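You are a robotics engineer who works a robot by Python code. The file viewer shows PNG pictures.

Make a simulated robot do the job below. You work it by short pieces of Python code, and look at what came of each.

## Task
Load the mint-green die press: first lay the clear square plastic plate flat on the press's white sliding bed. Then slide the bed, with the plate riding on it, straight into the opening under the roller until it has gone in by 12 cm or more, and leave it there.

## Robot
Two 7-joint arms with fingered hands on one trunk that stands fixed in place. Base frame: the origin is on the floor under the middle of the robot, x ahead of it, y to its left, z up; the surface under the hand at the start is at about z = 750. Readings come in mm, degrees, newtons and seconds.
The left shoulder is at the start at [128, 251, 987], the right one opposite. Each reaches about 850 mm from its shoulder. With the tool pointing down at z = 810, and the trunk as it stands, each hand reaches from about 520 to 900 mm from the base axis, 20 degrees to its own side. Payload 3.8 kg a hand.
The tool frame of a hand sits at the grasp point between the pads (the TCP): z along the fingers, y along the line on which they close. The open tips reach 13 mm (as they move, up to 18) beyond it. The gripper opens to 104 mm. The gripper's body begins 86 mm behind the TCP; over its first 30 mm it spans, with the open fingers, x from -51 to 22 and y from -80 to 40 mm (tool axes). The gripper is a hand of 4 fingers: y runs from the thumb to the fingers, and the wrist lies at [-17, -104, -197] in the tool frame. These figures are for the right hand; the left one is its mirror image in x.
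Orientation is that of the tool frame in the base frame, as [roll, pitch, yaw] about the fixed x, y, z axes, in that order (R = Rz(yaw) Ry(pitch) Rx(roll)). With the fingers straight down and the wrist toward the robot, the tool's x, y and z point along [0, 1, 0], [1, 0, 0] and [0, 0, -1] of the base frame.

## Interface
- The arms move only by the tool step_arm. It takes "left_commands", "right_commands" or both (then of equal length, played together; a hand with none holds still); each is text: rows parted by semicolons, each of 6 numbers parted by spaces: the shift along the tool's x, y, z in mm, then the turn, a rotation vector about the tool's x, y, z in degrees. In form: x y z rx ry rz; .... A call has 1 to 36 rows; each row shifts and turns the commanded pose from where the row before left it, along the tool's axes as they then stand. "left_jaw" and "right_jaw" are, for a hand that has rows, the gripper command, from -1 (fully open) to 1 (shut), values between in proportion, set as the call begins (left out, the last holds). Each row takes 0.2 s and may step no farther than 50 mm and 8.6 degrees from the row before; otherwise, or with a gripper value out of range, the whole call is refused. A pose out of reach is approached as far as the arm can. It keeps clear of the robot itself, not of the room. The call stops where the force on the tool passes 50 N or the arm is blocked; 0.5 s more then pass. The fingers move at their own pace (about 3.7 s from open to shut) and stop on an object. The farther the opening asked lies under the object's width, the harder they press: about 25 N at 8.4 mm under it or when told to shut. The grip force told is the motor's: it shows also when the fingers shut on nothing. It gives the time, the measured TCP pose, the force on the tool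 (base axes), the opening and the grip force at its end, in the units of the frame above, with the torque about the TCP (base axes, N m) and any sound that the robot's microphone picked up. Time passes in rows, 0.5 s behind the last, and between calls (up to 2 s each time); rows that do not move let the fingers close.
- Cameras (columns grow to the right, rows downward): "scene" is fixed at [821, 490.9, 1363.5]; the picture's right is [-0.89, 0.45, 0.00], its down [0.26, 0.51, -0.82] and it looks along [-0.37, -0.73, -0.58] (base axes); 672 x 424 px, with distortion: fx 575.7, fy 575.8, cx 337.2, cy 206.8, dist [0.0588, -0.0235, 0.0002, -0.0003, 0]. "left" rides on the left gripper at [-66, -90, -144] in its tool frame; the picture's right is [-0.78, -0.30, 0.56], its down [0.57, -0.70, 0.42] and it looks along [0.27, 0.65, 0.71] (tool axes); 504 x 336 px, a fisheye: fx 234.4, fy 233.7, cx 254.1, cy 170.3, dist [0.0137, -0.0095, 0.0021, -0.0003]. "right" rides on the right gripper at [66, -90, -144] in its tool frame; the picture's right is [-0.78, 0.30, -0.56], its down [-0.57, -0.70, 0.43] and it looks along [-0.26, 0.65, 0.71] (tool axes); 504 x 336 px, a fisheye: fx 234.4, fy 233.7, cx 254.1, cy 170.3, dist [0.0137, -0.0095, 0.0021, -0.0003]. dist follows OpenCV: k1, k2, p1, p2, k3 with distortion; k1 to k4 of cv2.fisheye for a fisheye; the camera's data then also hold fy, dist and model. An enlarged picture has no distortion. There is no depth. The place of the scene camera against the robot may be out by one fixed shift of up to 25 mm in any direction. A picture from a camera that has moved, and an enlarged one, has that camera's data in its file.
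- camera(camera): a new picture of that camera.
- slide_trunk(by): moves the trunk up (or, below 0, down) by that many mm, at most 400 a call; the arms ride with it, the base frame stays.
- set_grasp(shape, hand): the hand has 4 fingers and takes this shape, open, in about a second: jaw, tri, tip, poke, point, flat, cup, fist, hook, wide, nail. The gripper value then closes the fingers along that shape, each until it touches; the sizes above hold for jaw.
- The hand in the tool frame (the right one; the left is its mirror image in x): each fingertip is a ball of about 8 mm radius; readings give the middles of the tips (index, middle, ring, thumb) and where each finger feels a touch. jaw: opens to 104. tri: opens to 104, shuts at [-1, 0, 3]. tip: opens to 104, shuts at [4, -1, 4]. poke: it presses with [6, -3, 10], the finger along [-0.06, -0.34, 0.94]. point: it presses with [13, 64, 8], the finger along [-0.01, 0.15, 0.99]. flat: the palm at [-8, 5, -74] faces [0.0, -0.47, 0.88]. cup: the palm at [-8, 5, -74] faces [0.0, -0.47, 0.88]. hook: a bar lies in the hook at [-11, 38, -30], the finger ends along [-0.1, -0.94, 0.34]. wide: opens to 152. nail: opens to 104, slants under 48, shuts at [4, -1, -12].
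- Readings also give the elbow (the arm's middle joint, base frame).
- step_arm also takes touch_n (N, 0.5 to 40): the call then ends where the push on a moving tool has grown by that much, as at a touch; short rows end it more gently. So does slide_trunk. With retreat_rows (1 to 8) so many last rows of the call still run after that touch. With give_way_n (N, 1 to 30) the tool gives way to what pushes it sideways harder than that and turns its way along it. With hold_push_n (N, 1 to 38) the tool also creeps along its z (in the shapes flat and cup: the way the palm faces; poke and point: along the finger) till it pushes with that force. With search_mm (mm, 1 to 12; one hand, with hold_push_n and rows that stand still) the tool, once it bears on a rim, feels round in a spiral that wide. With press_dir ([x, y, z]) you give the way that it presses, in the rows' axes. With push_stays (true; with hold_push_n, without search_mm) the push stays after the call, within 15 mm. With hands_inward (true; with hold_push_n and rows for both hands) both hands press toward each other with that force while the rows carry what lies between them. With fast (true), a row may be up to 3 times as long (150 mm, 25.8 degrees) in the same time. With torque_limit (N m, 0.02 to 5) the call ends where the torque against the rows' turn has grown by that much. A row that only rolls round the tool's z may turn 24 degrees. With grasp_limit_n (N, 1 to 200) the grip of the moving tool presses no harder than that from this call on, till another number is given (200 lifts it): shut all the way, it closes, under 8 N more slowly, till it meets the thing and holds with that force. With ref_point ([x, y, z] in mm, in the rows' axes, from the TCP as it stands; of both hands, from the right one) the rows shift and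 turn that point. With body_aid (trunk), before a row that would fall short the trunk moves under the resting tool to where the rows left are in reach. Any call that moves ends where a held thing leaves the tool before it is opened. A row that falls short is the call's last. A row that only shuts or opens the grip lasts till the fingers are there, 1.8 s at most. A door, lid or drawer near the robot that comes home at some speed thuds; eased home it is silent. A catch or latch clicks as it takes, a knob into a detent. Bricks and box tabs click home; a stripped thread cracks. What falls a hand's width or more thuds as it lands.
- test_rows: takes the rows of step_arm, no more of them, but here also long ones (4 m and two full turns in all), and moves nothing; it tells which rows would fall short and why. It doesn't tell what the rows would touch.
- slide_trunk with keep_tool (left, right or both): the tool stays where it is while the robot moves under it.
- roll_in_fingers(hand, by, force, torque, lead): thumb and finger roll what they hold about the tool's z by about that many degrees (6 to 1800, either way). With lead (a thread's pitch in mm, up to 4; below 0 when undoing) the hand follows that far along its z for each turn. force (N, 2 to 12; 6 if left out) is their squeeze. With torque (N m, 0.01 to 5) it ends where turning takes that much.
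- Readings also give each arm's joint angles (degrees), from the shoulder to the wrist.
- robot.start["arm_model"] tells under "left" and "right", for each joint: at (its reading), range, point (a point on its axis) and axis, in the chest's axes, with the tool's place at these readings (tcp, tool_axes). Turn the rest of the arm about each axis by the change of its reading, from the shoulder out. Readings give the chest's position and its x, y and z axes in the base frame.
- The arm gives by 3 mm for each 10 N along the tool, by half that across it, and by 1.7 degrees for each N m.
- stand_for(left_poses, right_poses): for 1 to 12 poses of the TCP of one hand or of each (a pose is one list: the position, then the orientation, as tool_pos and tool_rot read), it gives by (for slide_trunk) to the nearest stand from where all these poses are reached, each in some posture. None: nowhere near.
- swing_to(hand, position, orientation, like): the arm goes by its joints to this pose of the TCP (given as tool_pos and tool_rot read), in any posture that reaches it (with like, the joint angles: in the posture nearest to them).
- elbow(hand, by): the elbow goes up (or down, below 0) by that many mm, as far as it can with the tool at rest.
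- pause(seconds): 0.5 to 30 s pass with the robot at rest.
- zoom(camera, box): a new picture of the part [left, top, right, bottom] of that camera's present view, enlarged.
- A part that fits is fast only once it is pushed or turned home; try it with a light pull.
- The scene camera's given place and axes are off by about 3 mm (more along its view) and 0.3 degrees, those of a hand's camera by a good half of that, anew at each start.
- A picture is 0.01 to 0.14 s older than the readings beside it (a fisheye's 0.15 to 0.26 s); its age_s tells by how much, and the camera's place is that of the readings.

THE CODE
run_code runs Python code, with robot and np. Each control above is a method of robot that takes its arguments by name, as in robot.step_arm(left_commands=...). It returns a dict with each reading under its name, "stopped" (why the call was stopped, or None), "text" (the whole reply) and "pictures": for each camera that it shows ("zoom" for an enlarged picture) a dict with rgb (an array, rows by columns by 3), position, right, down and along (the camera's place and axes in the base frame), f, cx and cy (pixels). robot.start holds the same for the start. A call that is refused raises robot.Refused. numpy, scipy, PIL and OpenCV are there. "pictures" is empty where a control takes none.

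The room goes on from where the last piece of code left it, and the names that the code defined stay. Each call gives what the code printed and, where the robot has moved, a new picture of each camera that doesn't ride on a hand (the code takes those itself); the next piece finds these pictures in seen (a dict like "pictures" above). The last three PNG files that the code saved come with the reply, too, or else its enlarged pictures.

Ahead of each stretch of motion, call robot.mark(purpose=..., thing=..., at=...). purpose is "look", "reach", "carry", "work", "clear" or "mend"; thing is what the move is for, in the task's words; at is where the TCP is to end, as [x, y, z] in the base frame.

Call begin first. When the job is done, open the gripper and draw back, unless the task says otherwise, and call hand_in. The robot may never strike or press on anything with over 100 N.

Request:
begin()

```text
The code runs in /workdir/runs/start0.
time: 0.0
left_tool_pos: [535.6, 173.3, 1055.8]
left_tool_rot: [180.0, 0.0, 89.9]
left_contact_force: [0.9, -0.3, 0.0]
left_wrist_torque: [0.02, 0.0, -0.03]
left_gripper_width: 103.5
left_gripper_force: 0.0
left_shape: jaw
left_fingertips: [[-11.8, 58.7, 2.2], [10.9, 60.1, 3.3], [34.3, 59.9, 0.1], [0.1, -59.9, 0.9]]
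left_joint angles: [121.3, 36.5, -54.7, 110.0, 79.0, -115.5, 65.4]
left_elbow: [392.1, 422.8, 1071.9]
right_tool_pos: [504.4, -286.7, 1028.7]
right_tool_rot: [-179.9, 0.0, 89.9]
right_contact_force: [-1.4, -0.6, 0.5]
right_wrist_torque: [0.0, 0.02, -0.01]
right_gripper_width: 104.0
right_gripper_force: 0.0
right_shape: jaw
right_fingertips: [[12.0, 59.6, 3.3], [-11.0, 60.4, 3.3], [-35.0, 58.7, 0.5], [0.3, -60.3, 1.4]]
right_joint angles: [109.6, 55.5, -41.3, 119.6, -97.8, 115.5, -125.8]
right_elbow: [326.7, -505.8, 1019.3]
trunk travel left (down, up): [-143.0, 613.0]
chest position: [113.3, 0.0, 991.4]
chest axes: [[0.9562, 0.0003, -0.2926], [-0.0002, 1.0, 0.0004], [0.2926, -0.0003, 0.9562]]
at 0 s; pictures: scene
```

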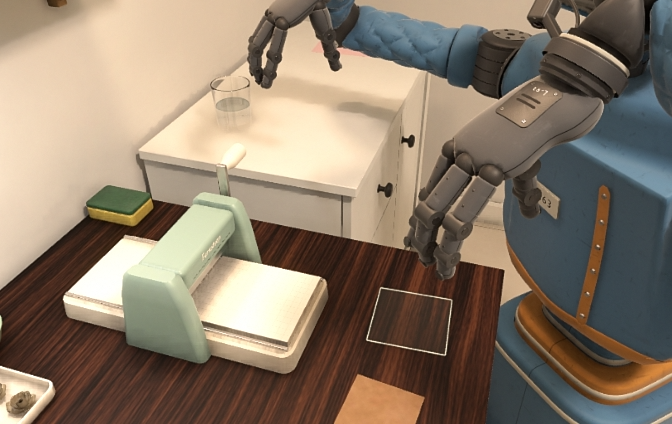

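```python
from PIL import Image
import json
def save(p,name,scale=1):
    im=Image.fromarray(np.asarray(p['rgb']).astype(np.uint8))
    if scale!=1: im=im.resize((int(im.width*scale),int(im.height*scale)),Image.LANCZOS)
    im.save(name)
def info(p): return {k:v for k,v in p.items() if k!='rgb'}
print({k:v for k,v in robot.start.items() if k not in('pictures','text')})
S=robot.camera(camera='scene')['pictures']['scene']; print(info(S)); save(S,'s.png',2)
L=robot.camera(camera='left')['pictures']['left']; print(info(L)); save(L,'l.png',2)
R=robot.camera(camera='right')['pictures']['right']; print(info(R)); save(R,'r.png',2)
```

```text
{'stopped': None, 'time': 0.0, 'left_tool_pos': [535.6, 173.3, 1055.8], 'left_tool_rot': [180.0, 0.0, 89.9], 'left_contact_force': [0.9, -0.3, 0.0], 'left_wrist_torque': [0.02, 0.0, -0.03], 'left_gripper_width': 103.5, 'left_gripper_force': 0.0, 'left_shape': 'jaw', 'left_fingertips': [[-11.8, 58.7, 2.2], [10.9, 60.1, 3.3], [34.3, 59.9, 0.1], [0.1, -59.9, 0.9]], 'left_joint angles': [121.3, 36.5, -54.7, 110.0, 79.0, -115.5, 65.4], 'left_elbow': [392.1, 422.8, 1071.9], 'right_tool_pos': [504.4, -286.7, 1028.7], 'right_tool_rot': [-179.9, 0.0, 89.9], 'right_contact_force': [-1.4, -0.6, 0.5], 'right_wrist_torque': [0.0, 0.02, -0.01], 'right_gripper_width': 104.0, 'right_gripper_force': 0.0, 'right_shape': 'jaw', 'right_fingertips': [[12.0, 59.6, 3.3], [-11.0, 60.4, 3.3], [-35.0, 58.7, 0.5], [0.3, -60.3, 1.4]], 'right_joint angles': [109.6, 55.5, -41.3, 119.6, -97.8, 115.5, -125.8], 'right_elbow': [326.7, -505.8, 1019.3], 'trunk travel left (down, up)': [-143.0, 613.0], 'chest position': [113.3, 0.0, 991.4], 'chest axes': [[0.9562, 0.0003, -0.2926], [-0.0002, 1.0, 0.0004], [0.2926, -0.0003, 0.9562]], 'arm_model': {'left': {'at': [121.34, 36.51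, -54.75, 110.01, 78.99, -115.54, 65.38], 'range': [[-66.0, 170.0], [-23.0, 147.0], [-147.0, 147.0], [2.0, 144.0], [-164.0, 164.0], [-115.0, 115.0], [-172.0, 172.0]], 'point': [[15.1, 182.0, -0.1], [15.1, 251.0, -0.1], [81.4, 308.6, 40.6], [239.1, 423.5, 157.7], [246.9, 355.3, 230.1], [220.7, 189.3, 342.8], [265.3, 189.3, 310.7]], 'axis': [[-0.0001, -1.0, 0.0004], [-0.5241, 0.0004, 0.8516], [-0.6846, -0.595, -0.4211], [0.7204, -0.4642, -0.5153], [0.1298, 0.8201, -0.5573], [-0.5312, -0.4172, -0.7375], [-0.8114, -0.0001, 0.5845]], 'slides': [False, False, False, False, False, False, False], 'tcp': [378.7, 172.5, 186.1], 'tool_axes': [[-0.0004, 1.0, -0.0004], [0.9551, 0.0006, 0.2963], [0.2963, -0.0003, -0.9551]]}, 'right': {'at': [109.61, 55.52, -41.32, 119.62, -97.84, 115.47, -125.81], 'range': [[-66.0, 170.0], [-23.0, 147.0], [-147.0, 147.0], [2.0, 144.0], [-164.0, 164.0], [-115.0, 115.0], [-172.0, 172.0]], 'point': [[15.1, -181.2, 0.1], [15.1, -250.3, 0.1], [66.6, -330.0, 18.7], [194.3, -505.0, 88.6], [207.9, -450.9, 171.3], [199.8, -302.7, 308.8], [244.4, -302.7, 276.6]], 'axis': [[-0.0001, -1.0, 0.0004], [0.34, -0.0004, -0.9404], [0.5322, -0.8244, 0.1928], [-0.8068, -0.4249, 0.4106], [-0.04, 0.7326, 0.6795], [-0.474, 0.5847, -0.6584], [0.8113, -0.0006, -0.5846]], 'slides': [False, False, False, False, False, False, False], 'tcp': [357.8, -286.0, 152.0], 'tool_axes': [[0.0002, 1.0, -0.0007], [0.9551, 0.0, 0.2962], [0.2962, -0.0007, -0.9551]]}}}
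{'position': array([ 821. ,  490.9, 1363.5]), 'right': array([-0.8917,  0.4525,  0.    ]), 'down': array([ 0.2605,  0.5132, -0.8178]), 'along': array([-0.3701, -0.7293, -0.5755]), 'f': 575.7, 'cx': 337.2, 'cy': 206.8, 'fy': 575.8, 'dist': array([ 0.0588, -0.0235,  0.0002, -0.0003,  0.    ]), 'model': 'radial', 'age_s': 0.108}
{'position': array([ 444.8,  105.3, 1199.6]), 'right': array([-0.297 , -0.7761, -0.5564]), 'down': array([-0.7021,  0.5724, -0.4235]), 'along': array([ 0.6471,  0.2649, -0.7149]), 'f': 234.4, 'cx': 254.1, 'cy': 170.3, 'fy': 233.7, 'dist': array([ 0.0137, -0.0095,  0.0021, -0.0003]), 'model': 'fisheye', 'age_s': 0.191}
{'position': array([ 415.9, -221.5, 1173.4]), 'right': array([ 0.2972, -0.7756,  0.5569]), 'down': array([-0.7016, -0.5729, -0.4235]), 'along': array([ 0.6475, -0.2648, -0.7145]), 'f': 234.4, 'cx': 254.1, 'cy': 170.3, 'fy': 233.7, 'dist': array([ 0.0137, -0.0095,  0.0021, -0.0003]), 'model': 'fisheye', 'age_s': 0.161}
at 0 s; pictures: s.png, l.png, r.png
```

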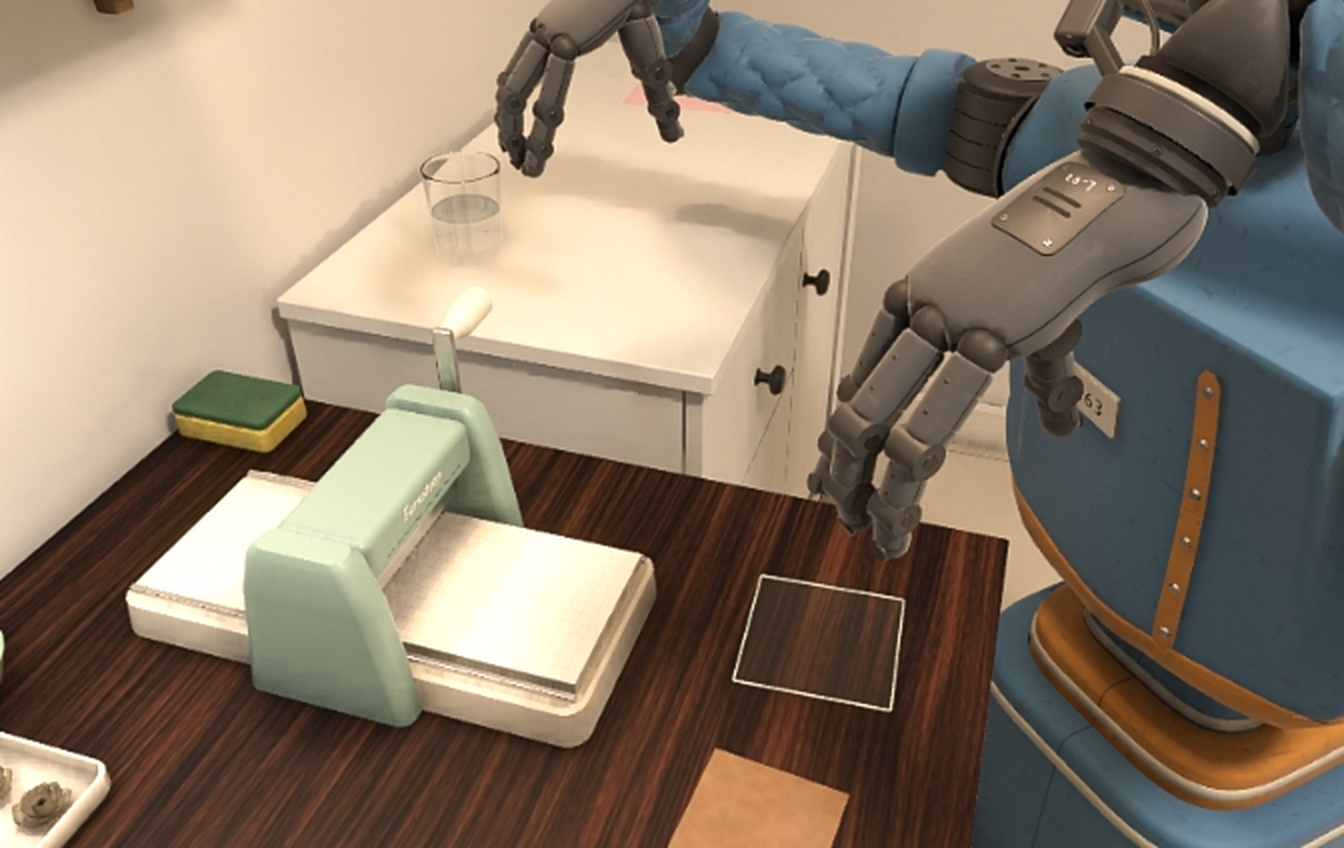

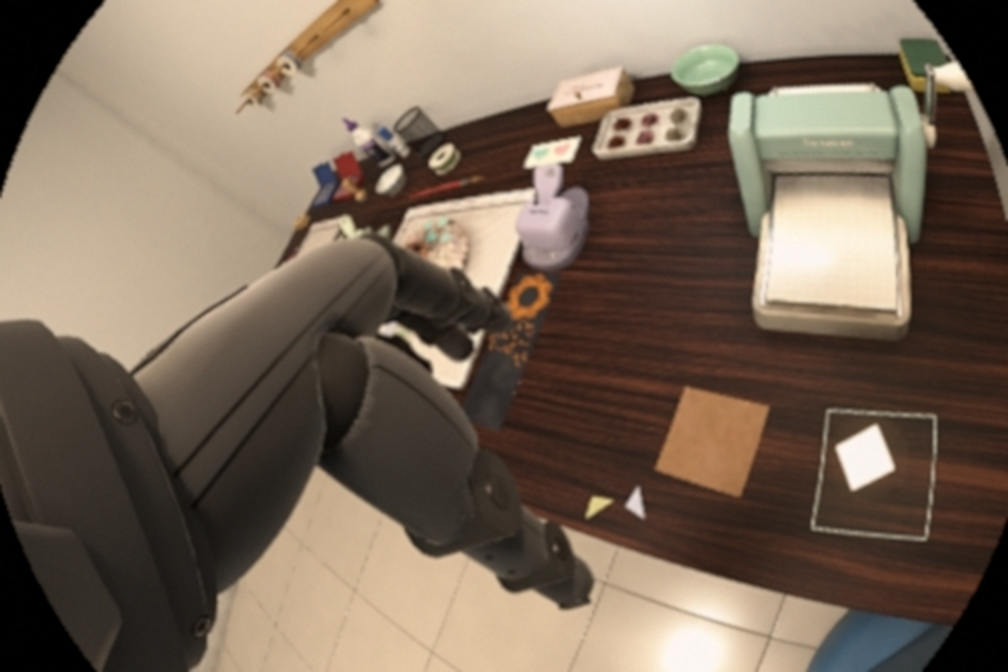

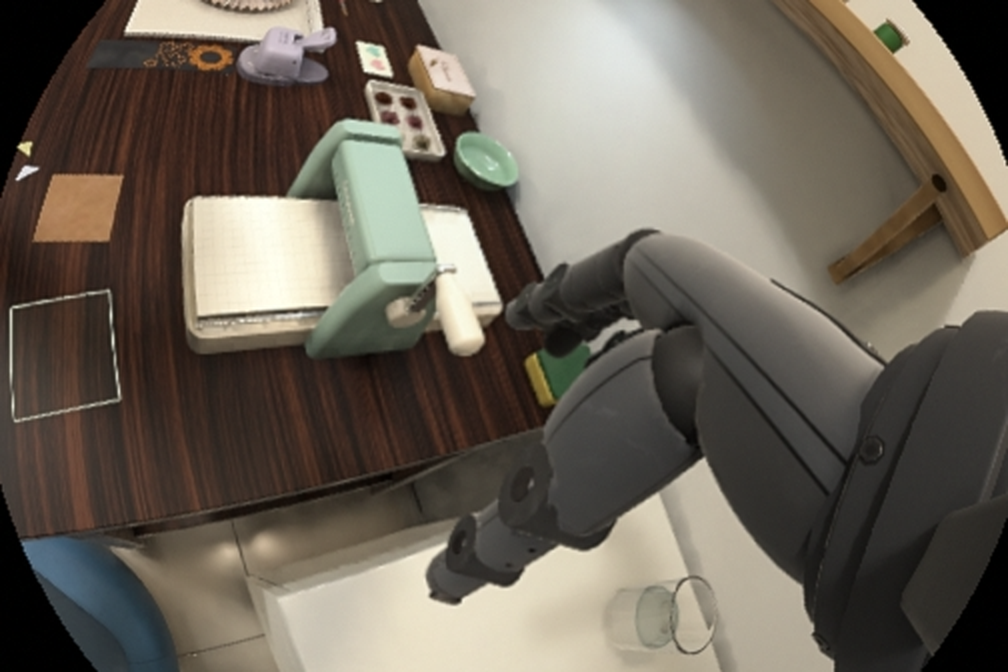

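```python
Z1=robot.zoom(camera='scene',box=[350,270,470,370])['pictures']['zoom']; print(info(Z1),Z1['rgb'].shape); save(Z1,'z1.png')
Z2=robot.zoom(camera='scene',box=[170,230,350,390])['pictures']['zoom']; print(info(Z2),Z2['rgb'].shape); save(Z2,'z2.png')
Z3=robot.zoom(camera='scene',box=[50,180,230,370])['pictures']['zoom']; print(info(Z3),Z3['rgb'].shape); save(Z3,'z3.png')
```

```text
{'position': array([ 821. ,  490.9, 1363.5]), 'right': array([-0.8917,  0.4525,  0.    ]), 'down': array([ 0.2605,  0.5132, -0.8178]), 'along': array([-0.3701, -0.7293, -0.5755]), 'f': 2446.8, 'cx': 27.5, 'cy': -267.8, 'age_s': 0.108} (422, 672, 3)
{'position': array([ 821. ,  490.9, 1363.5]), 'right': array([-0.8917,  0.4525,  0.    ]), 'down': array([ 0.2605,  0.5132, -0.8178]), 'along': array([-0.3701, -0.7293, -0.5755]), 'f': 1528.8, 'cx': 539.7, 'cy': -61.2, 'age_s': 0.108} (422, 672, 3)
{'position': array([ 821. ,  490.9, 1363.5]), 'right': array([-0.8917,  0.4525,  0.    ]), 'down': array([ 0.2605,  0.5132, -0.8178]), 'along': array([-0.3701, -0.7293, -0.5755]), 'f': 1287.6, 'cx': 771.9, 'cy': 59.7, 'age_s': 0.108} (422, 672, 3)
at 0 s; pictures: z1.png, z2.png, z3.png
```

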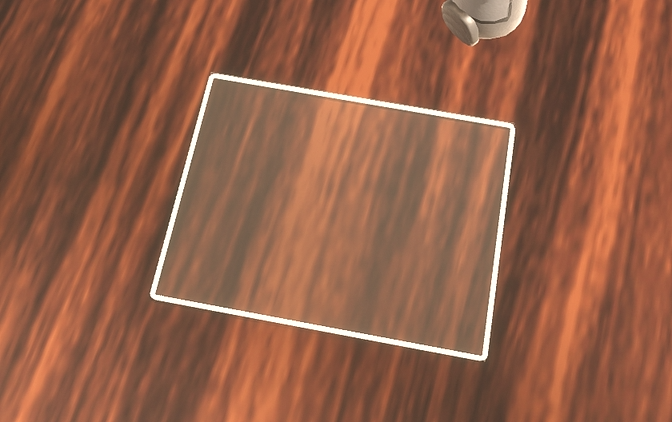

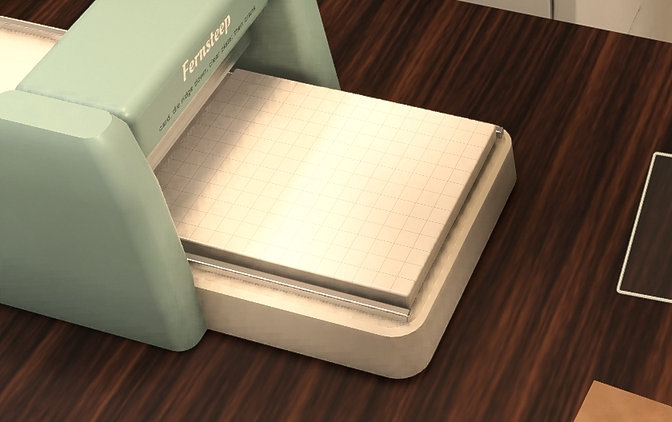

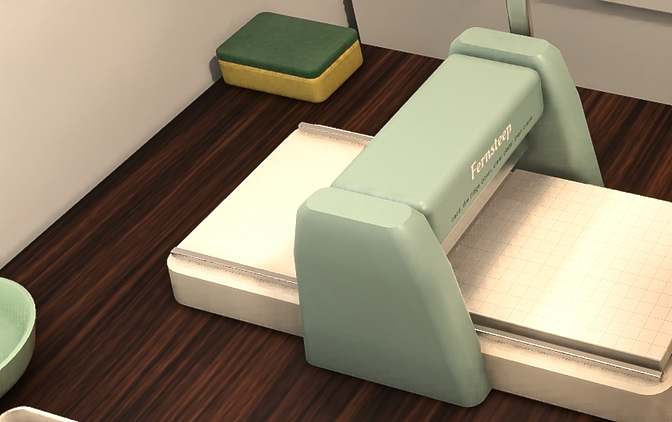

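```python
ZL1=robot.zoom(camera='left',box=[395,190,485,285])['pictures']['zoom']; print(info(ZL1),ZL1['rgb'].shape); save(ZL1,'z1.png',2)
ZL2=robot.zoom(camera='left',box=[355,30,485,180])['pictures']['zoom']; print(info(ZL2),ZL2['rgb'].shape); save(ZL2,'z2.png',2)
ZR2=robot.zoom(camera='right',box=[80,50,260,190])['pictures']['zoom']; print(info(ZR2),ZR2['rgb'].shape); save(ZR2,'z3.png',2)
```

```text
{'position': array([ 444.8,  105.3, 1199.6]), 'right': array([-0.297 , -0.7761, -0.5564]), 'down': array([-0.7021,  0.5724, -0.4235]), 'along': array([ 0.6471,  0.2649, -0.7149]), 'f': 480.2, 'cx': -328.7, 'cy': 21.3, 'age_s': 0.191} (504, 504, 3)
{'position': array([ 444.8,  105.3, 1199.6]), 'right': array([-0.297 , -0.7761, -0.5564]), 'down': array([-0.7021,  0.5724, -0.4235]), 'along': array([ 0.6471,  0.2649, -0.7149]), 'f': 228.3, 'cx': 14.2, 'cy': 489.5, 'age_s': 0.191} (504, 504, 3)
{'position': array([ 415.9, -221.5, 1173.4]), 'right': array([ 0.2972, -0.7756,  0.5569]), 'down': array([-0.7016, -0.5729, -0.4235]), 'along': array([ 0.6475, -0.2648, -0.7145]), 'f': 475.4, 'cx': 490.7, 'cy': 397.1, 'age_s': 0.161} (504, 504, 3)
at 0 s; pictures: z1.png, z2.png, z3.png
```

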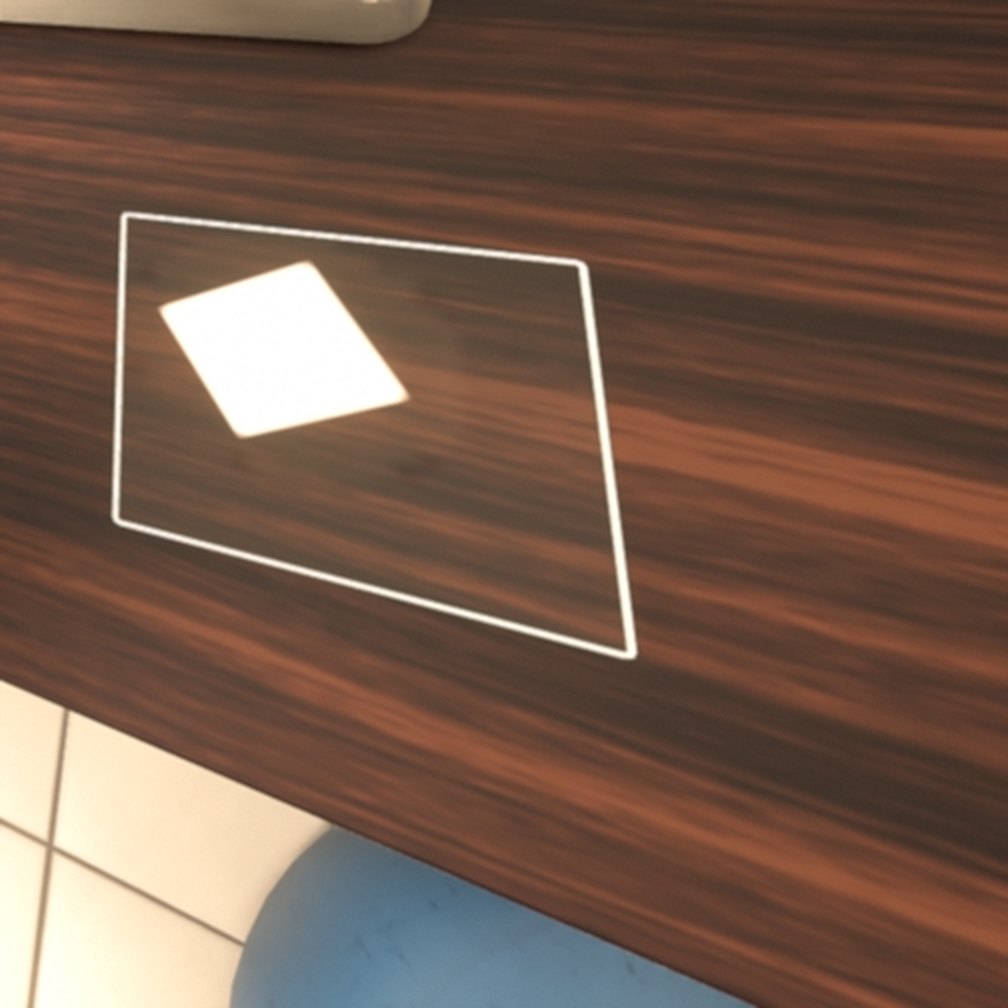

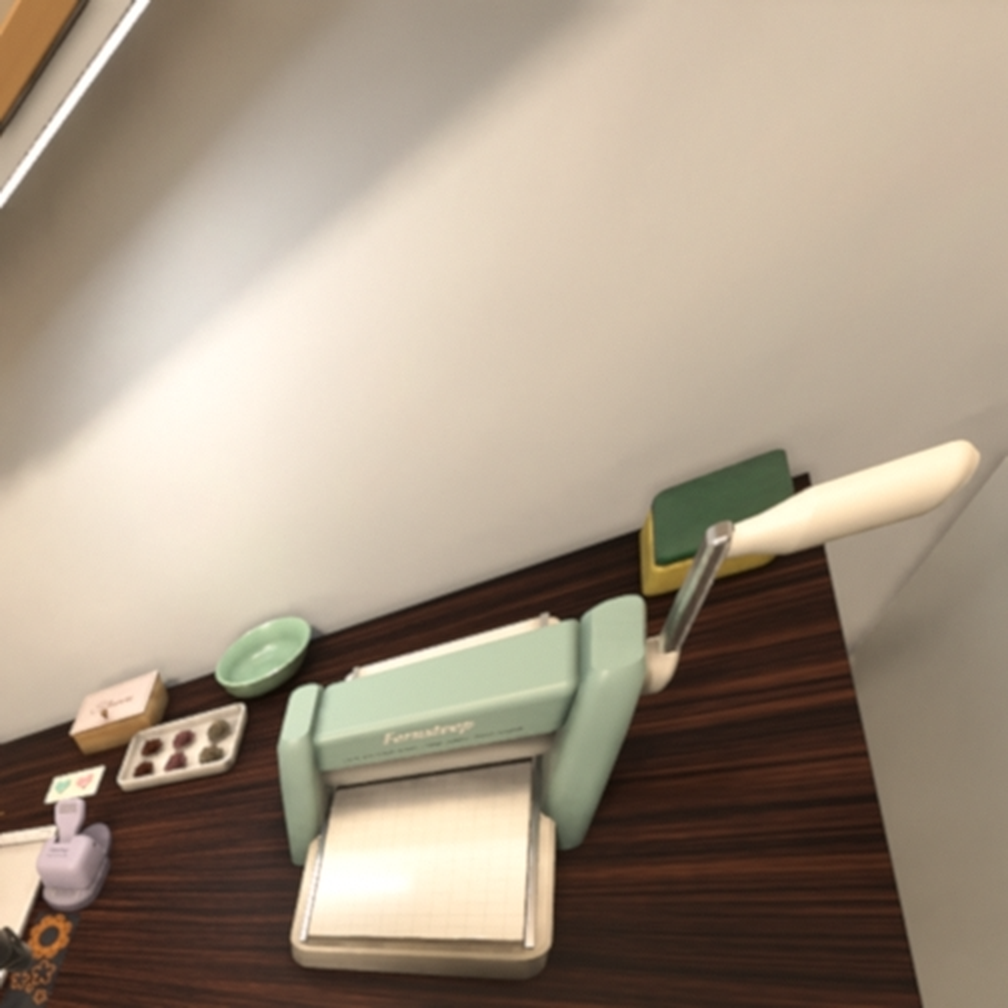

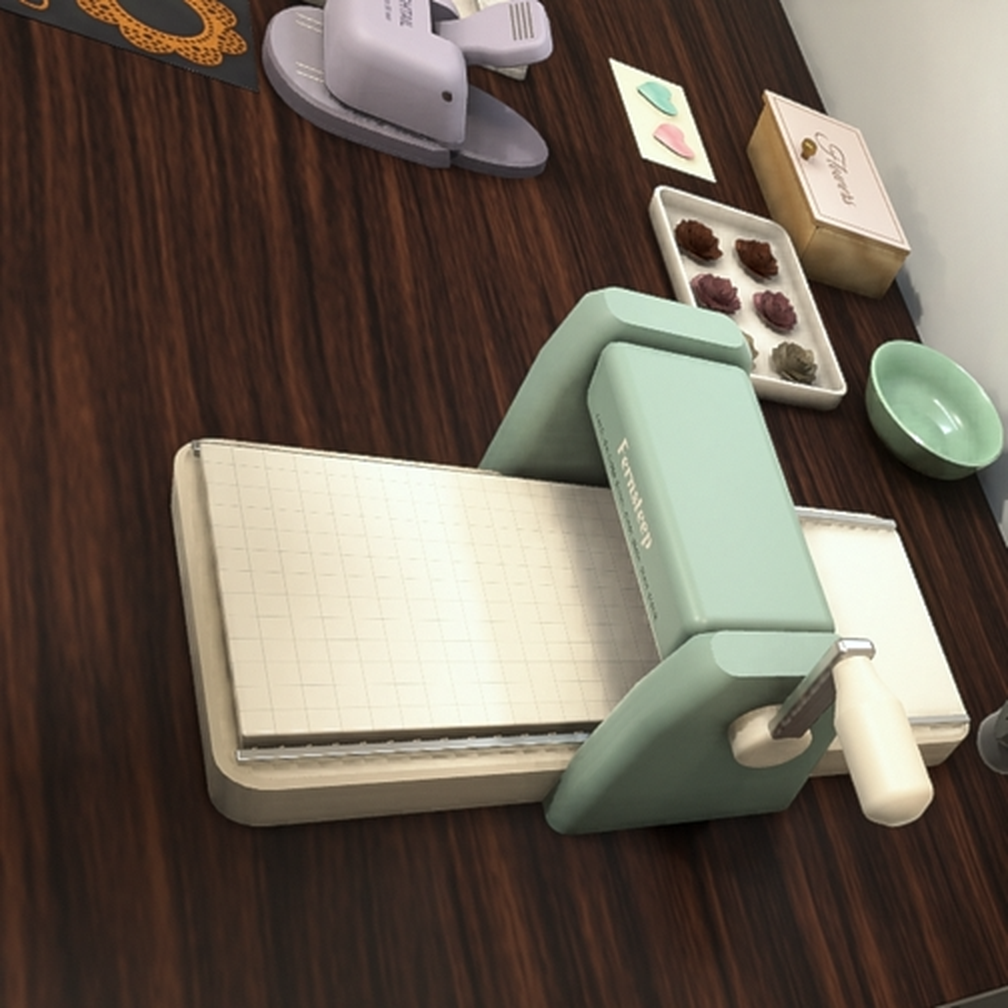

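```python
import cv2
from scipy.spatial.transform import Rotation as Rot
np.set_printoptions(precision=2,suppress=True)
def ray(p,u,v):
    f=p['f']; fy=p.get('fy',f)
    K=np.array([[f,0,p['cx']],[0,fy,p['cy']],[0,0,1.]])
    pt=np.array([[[u,v]]],float)
    if p.get('model')=='fisheye': n=cv2.fisheye.undistortPoints(pt,K,np.array(p['dist'],float))[0,0]
    elif p.get('model')=='radial': n=cv2.undistortPoints(pt,K,np.array(p['dist'],float))[0,0]
    else: n=np.array([(u-p['cx'])/f,(v-p['cy'])/fy])
    d=n[0]*np.array(p['right'])+n[1]*np.array(p['down'])+np.array(p['along'])
    return np.array(p['position'],float),d/np.linalg.norm(d)
def onz(p,u,v,z):
    o,d=ray(p,u,v); return o+d*(z-o[2])/d[2]
def proj(p,X):
    X=np.atleast_2d(np.array(X,float))-np.array(p['position'])
    c=np.stack([X@np.array(p['right']),X@np.array(p['down']),X@np.array(p['along'])],1)
    f=p['f']; fy=p.get('fy',f)
    K=np.array([[f,0,p['cx']],[0,fy,p['cy']],[0,0,1.]])
    if p.get('model')=='fisheye': r=cv2.fisheye.projectPoints(c[None],np.zeros(3),np.zeros(3),K,np.array(p['dist'],float))[0][0]
    elif p.get('model')=='radial': r=cv2.projectPoints(c,np.zeros(3),np.zeros(3),K,np.array(p['dist'],float))[0][:,0]
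    else: r=np.stack([f*c[:,0]/c[:,2]+p['cx'],fy*c[:,1]/c[:,2]+p['cy']],1)
    return r
def tri(obs):
    A=np.zeros((3,3));b=np.zeros(3);rs=[ray(*o) for o in obs]
    for o,d in rs:
        M=np.eye(3)-np.outer(d,d);A+=M;b+=M@o
    X=np.linalg.solve(A,b)
    return X,[round(float(np.linalg.norm(np.cross(X-o,d))),1) for o,d in rs]
ZR1=robot.zoom(camera='right',box=[0,135,75,220])['pictures']['zoom']; print(info(ZR1)); save(ZR1,'z1.png',2)
ZL3=robot.zoom(camera='left',box=[372,75,462,172])['pictures']['zoom']; print(info(ZL3)); save(ZL3,'z2.png',2)
# plate corners: far-left, far-right, near-right, near-left
sc=[(153,296),(213,75),(513,126),(484,358)]
lf=[(125,215),(583,264),(632,655),(116,520)]
for a,b in zip(sc,lf):
    print(onz(Z1,*a,752),onz(ZL1,b[0]/2-.25,b[1]/2-.25,752),tri([(Z1,*a),(ZL1,b[0]/2-.25,b[1]/2-.25)]))
```

```text
{'position': array([ 415.9, -221.5, 1173.4]), 'right': array([ 0.3 , -0.78,  0.56]), 'down': array([-0.7 , -0.57, -0.42]), 'along': array([ 0.65, -0.26, -0.71]), 'f': 520.2, 'cx': 998.6, 'cy': 222.3, 'age_s': 0.161}
{'position': array([ 444.8,  105.3, 1199.6]), 'right': array([-0.3 , -0.78, -0.56]), 'down': array([-0.7 ,  0.57, -0.42]), 'along': array([ 0.65,  0.26, -0.71]), 'f': 647.7, 'cx': -355.2, 'cy': 446.2, 'age_s': 0.191}
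[536.19  20.36 752.  ] [545.44  10.11 752.  ] (array([540.46,  15.98, 754.61]), [6.6, 6.6])
[465.48 -61.25 752.  ] [474.68 -71.74 752.  ] (array([470.44, -64.35, 756.15]), [6.6, 6.6])
[384.2    9.29 752.  ] [393.4  -1.2 752. ] (array([388.89,   4.22, 752.71]), [6.9, 6.9])
[454.85  90.63 752.  ] [464.18  80.7  752.  ] (array([459.51,  85.71, 752.53]), [6.8, 6.8])
at 0 s; pictures: z1.png, z2.png
```

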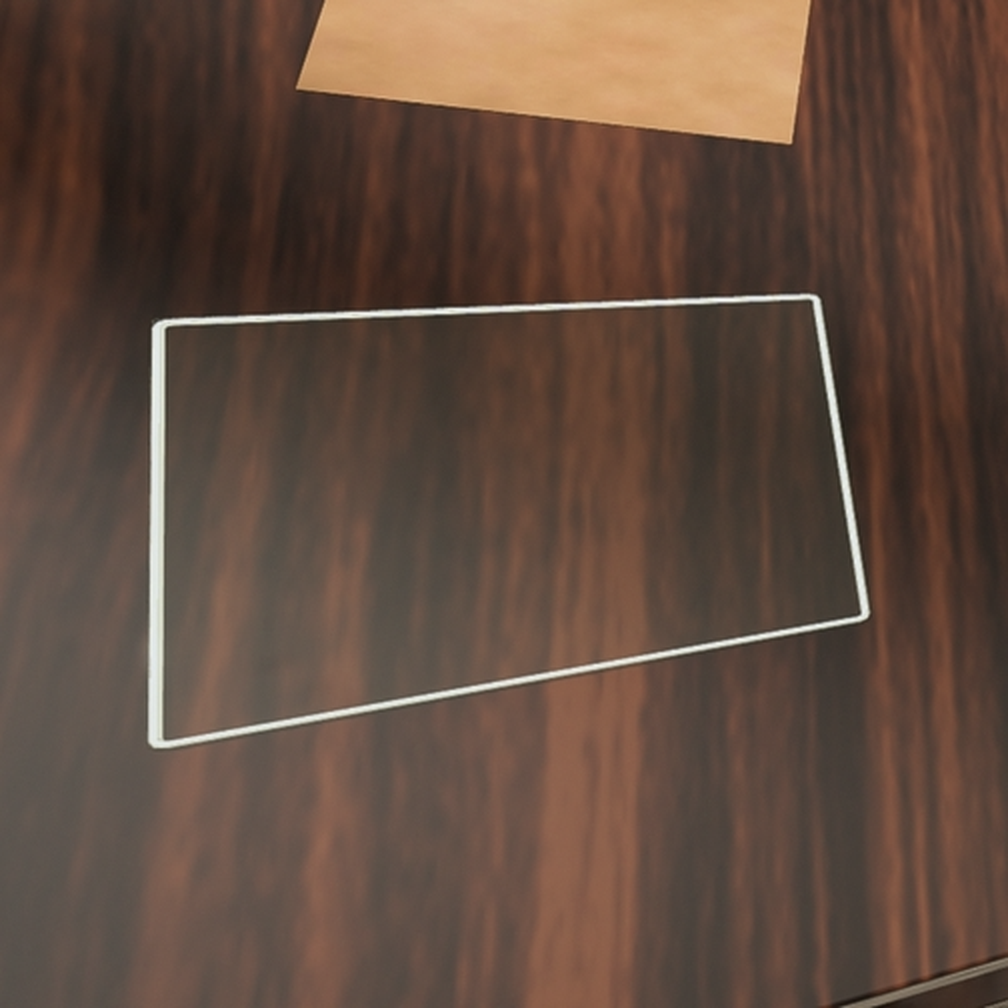

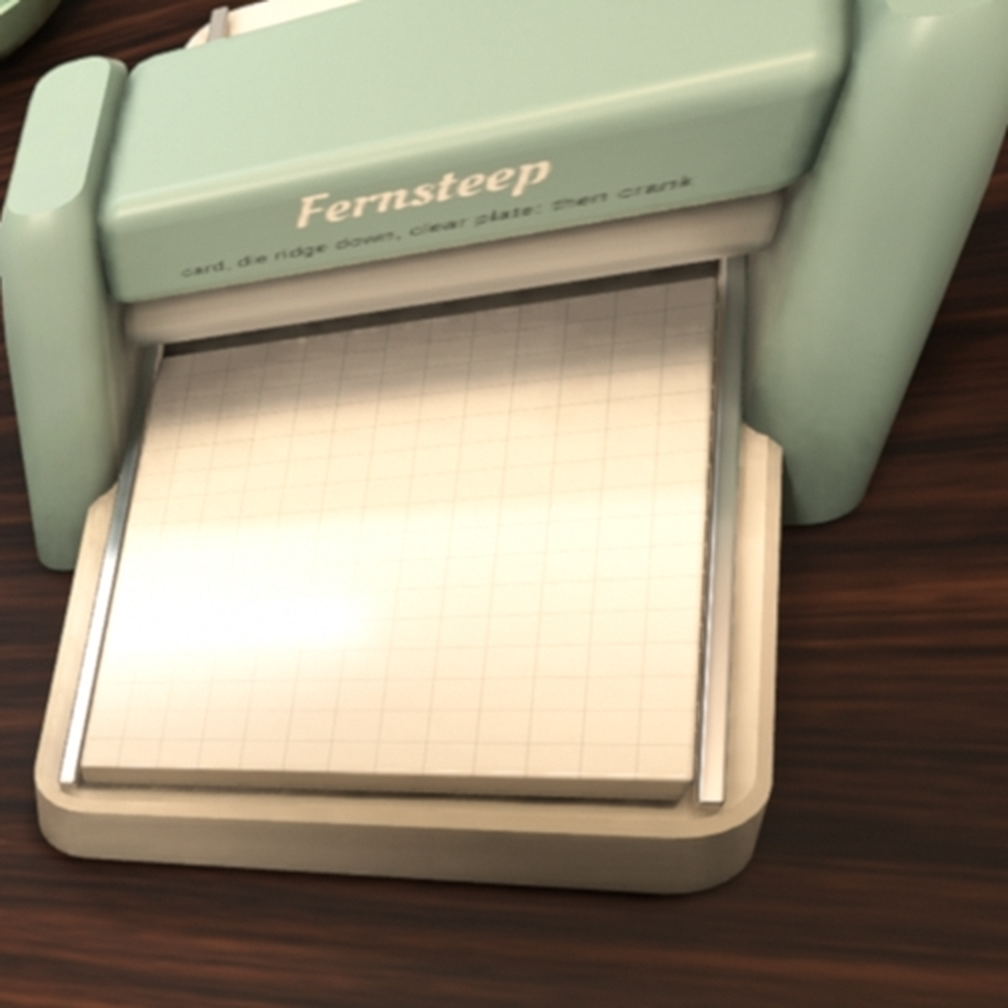

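```python
h=lambda b:(b[0]/2-.25,b[1]/2-.25)
rt=[(816,298),(866,615),(158,743),(160,324)]
P=[]
for a,b,c in zip(sc,lf,rt):
    X,e=tri([(ZL1,*h(b)),(ZR1,*h(c))]);P.append(X)
    print(X,e,onz(ZR1,*h(c),752),onz(Z1,*a,X[2]))
print('bed')
# near-left top, near-right top
for l,r,s in [((82,767),(204,443),(412,297)),((692,780),(241,737),(496,126))]:
    X,e=tri([(ZL3,*h(l)),(ZR2,*h(r))]);print(X,e,onz(Z2,*s,X[2]))
for z in (790,795,800):
    print(z,[onz(ZL3,*h(l),z) for l in [(82,767),(692,780),(716,277),(162,357)]])
```

```text
[548.7    8.86 748.02] [2.3, 2.3] [549.85   6.73 752.  ] [534.33  17.3  748.02]
[477.36 -73.19 749.32] [2.5, 2.5] [479.48 -74.31 752.  ] [463.92 -63.67 749.32]
[395.35  -1.87 749.83] [2.2, 2.2] [397.63  -3.31 752.  ] [382.65   7.58 749.83]
[466.39  80.31 748.94] [2.1, 2.1] [468.09  77.99 752.  ] [453.01  88.62 748.94]
bed
[663.16  -2.35 790.83] [2.8, 2.8] [645.88   8.01 790.83]
[569.85 -94.26 791.81] [1.7, 1.7] [556.4  -83.96 791.81]
790 [array([660.44,  -1.83, 790.  ]), array([568.59, -94.65, 790.  ]), array([ 682.7, -208.1,  790. ]), array([ 775.3 , -116.15,  790.  ])]
795 [array([657.81,  -0.52, 795.  ]), array([567.08, -92.2 , 795.  ]), array([ 679.8 , -204.27,  795.  ]), array([ 771.27, -113.45,  795.  ])]
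800 [array([655.18,   0.79, 800.  ]), array([565.56, -89.76, 800.  ]), array([ 676.89, -200.45,  800.  ]), array([ 767.23, -110.75,  800.  ])]
at 0 s; pictures: none, as the robot has not moved
```

```python
A=robot.zoom(camera='scene',box=[395,200,475,290])['pictures']['zoom']; save(A,'z1.png',2)
B=robot.zoom(camera='scene',box=[425,340,460,362])['pictures']['zoom']; save(B,'z2.png',2); print(info(B))
C=robot.zoom(camera='scene',box=[235,0,355,95])['pictures']['zoom']; save(C,'z3.png',2)
off=np.array([11,-10,0])
print('edge',onz(S,503.5,270,750)+off,onz(S,486,423,750)+off, onz(ZL1,0,341,750),onz(ZL1,378,503,750))
print('card',[onz(L,u/2,v/2,750) for u,v in [(686,387),(770,405),(741,496),(655,468)]])
```

```text
{'position': array([ 821. ,  490.9, 1363.5]), 'right': array([-0.89,  0.45,  0.  ]), 'down': array([ 0.26,  0.51, -0.82]), 'along': array([-0.37, -0.73, -0.58]), 'f': 8927.2, 'cx': -1288.4, 'cy': -2012.3, 'age_s': 0.108}
edge [280.19 -20.42 750.  ] [482.13 185.73 750.  ] [437.09 142.74 750.  ] [331.33  35.73 750.  ]
card [array([653.38, 112.14, 750.  ]), array([585.14,  52.36, 750.  ]), array([526.32, 121.87, 750.  ]), array([597.  , 181.31, 750.  ])]
at 0 s; pictures: z1.png, z2.png, z3.png
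```

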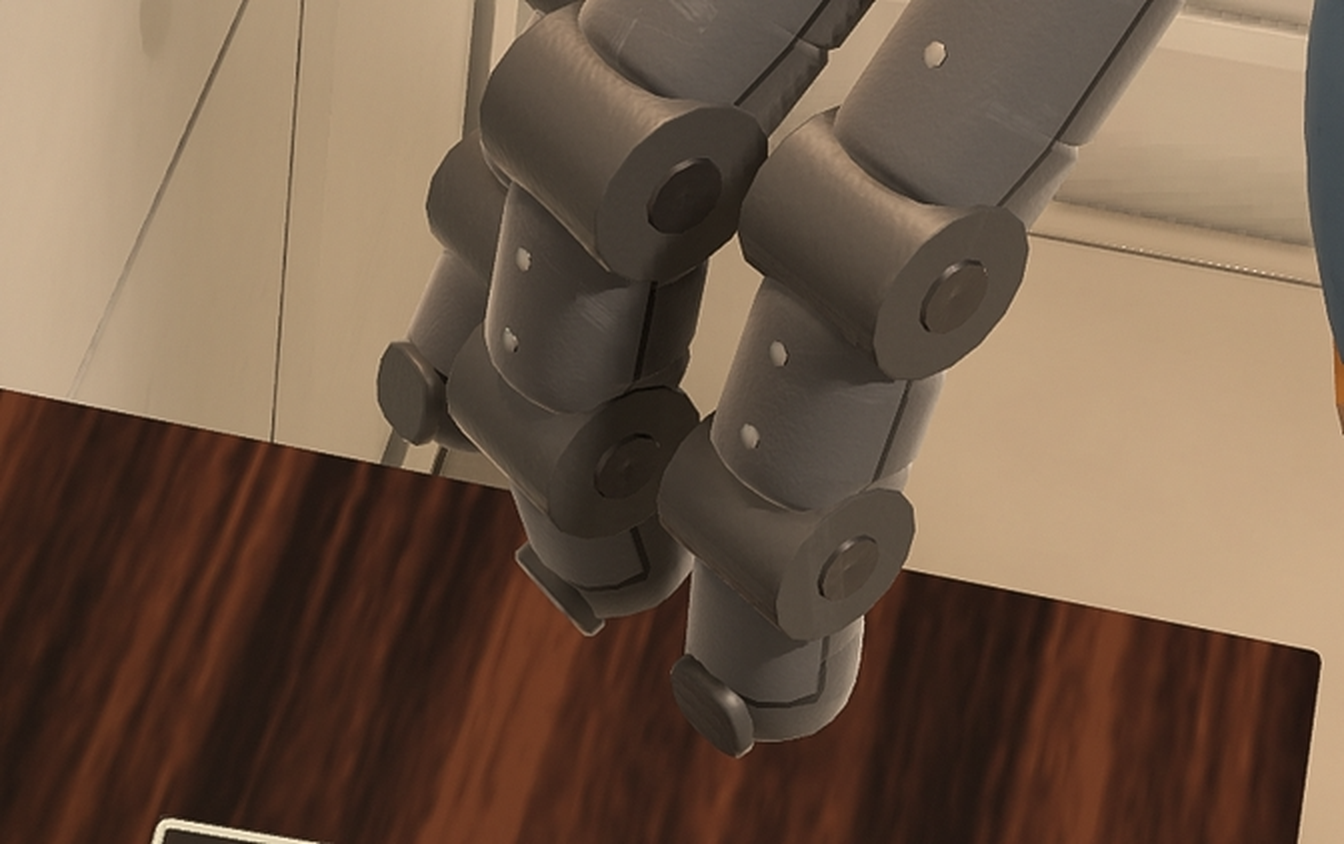

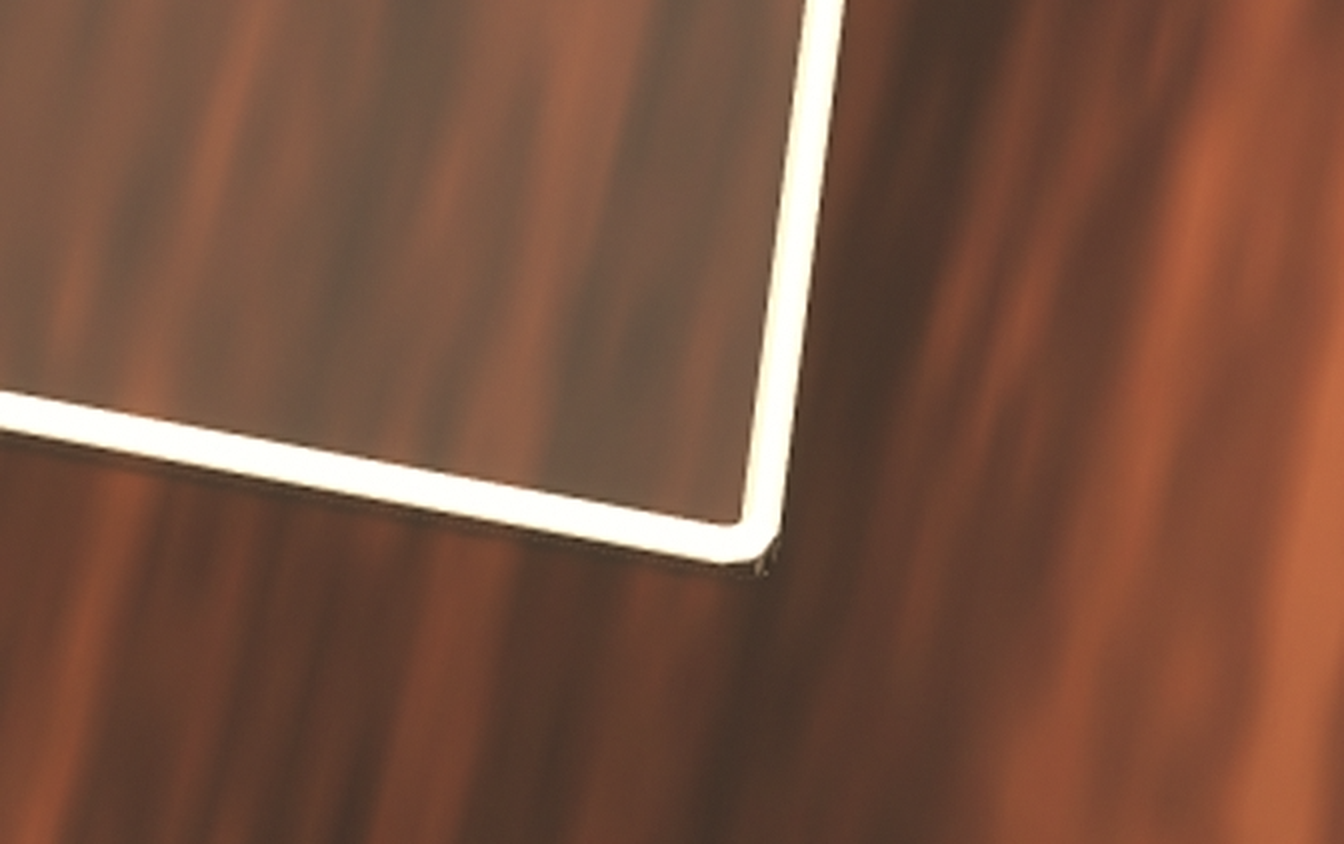

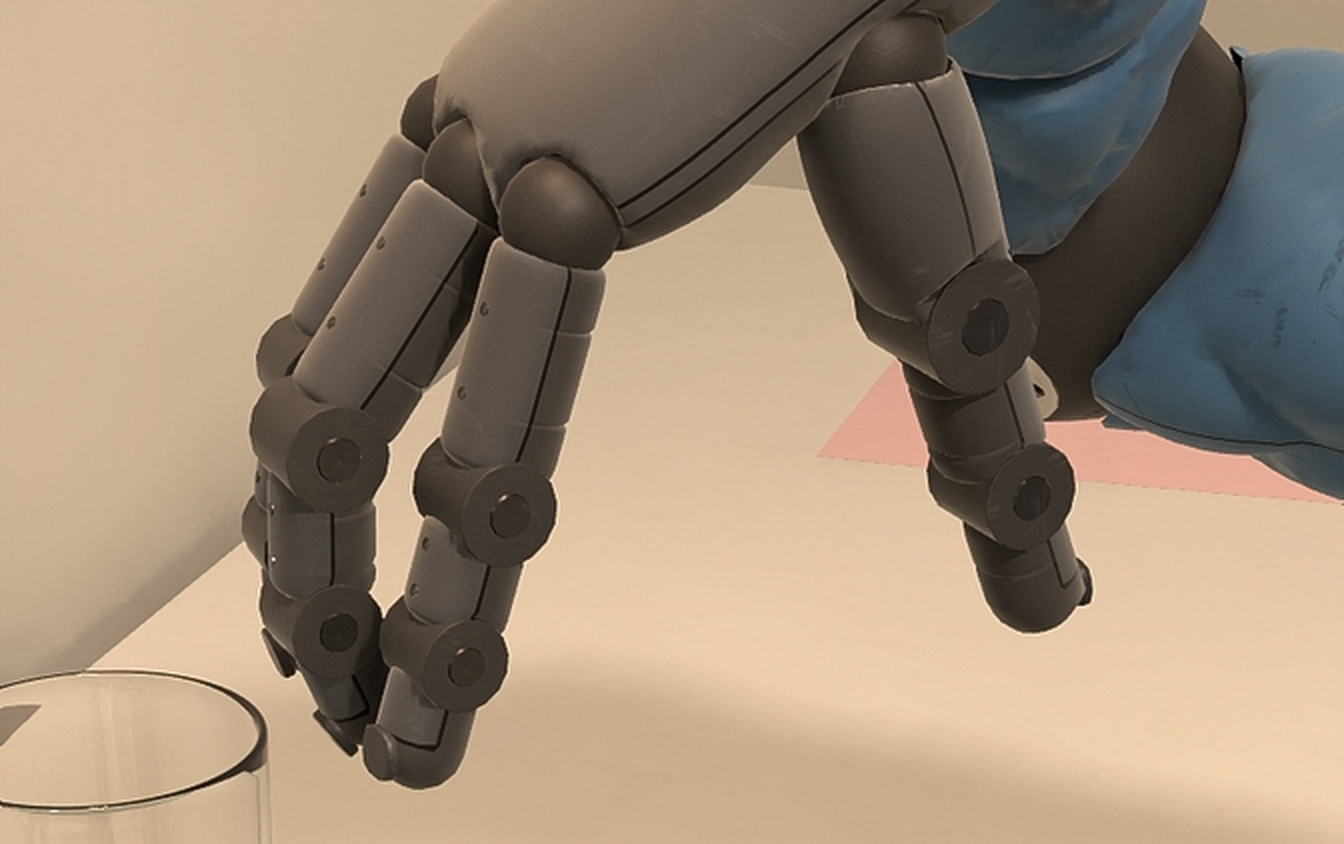

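```python
print(proj(R,P),proj(L,P),proj(S,np.array(P)-off))
A=robot.zoom(camera='right',box=[0,147,14,161])['pictures']['zoom']; save(A,'z1.png',2); print(info(A))
B=robot.zoom(camera='right',box=[0,202,16,216])['pictures']['zoom']; save(B,'z2.png',2); print(info(B))
C=robot.zoom(camera='scene',box=[355,328,390,350])['pictures']['zoom']; save(C,'z3.png',2); print(info(C))
```

```text
[[ 53.81 146.41]
 [ 59.03 200.39]
 [  6.22 211.04]
 [  4.78 154.71]] [[413.39 204.24]
 [466.89 207.02]
 [462.01 267.86]
 [405.53 262.69]] [[365.25 341.5 ]
 [379.69 288.25]
 [451.11 300.38]
 [444.47 356.39]]
{'position': array([ 415.9, -221.5, 1173.4]), 'right': array([ 0.3 , -0.78,  0.56]), 'down': array([-0.7 , -0.57, -0.42]), 'along': array([ 0.65, -0.26, -0.71]), 'f': 1880.1, 'cx': 3538.7, 'cy': 473.2, 'age_s': 0.161}
{'position': array([ 415.9, -221.5, 1173.4]), 'right': array([ 0.3 , -0.78,  0.56]), 'down': array([-0.7 , -0.57, -0.42]), 'along': array([ 0.65, -0.26, -0.71]), 'f': 1670.1, 'cx': 3190.9, 'cy': -215.7, 'age_s': 0.161}
{'position': array([ 821. ,  490.9, 1363.5]), 'right': array([-0.89,  0.45,  0.  ]), 'down': array([ 0.26,  0.51, -0.82]), 'along': array([-0.37, -0.73, -0.58]), 'f': 8927.2, 'cx': -210.0, 'cy': -1831.1, 'age_s': 0.108}
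at 0 s; pictures: z1.png, z2.png, z3.png
```

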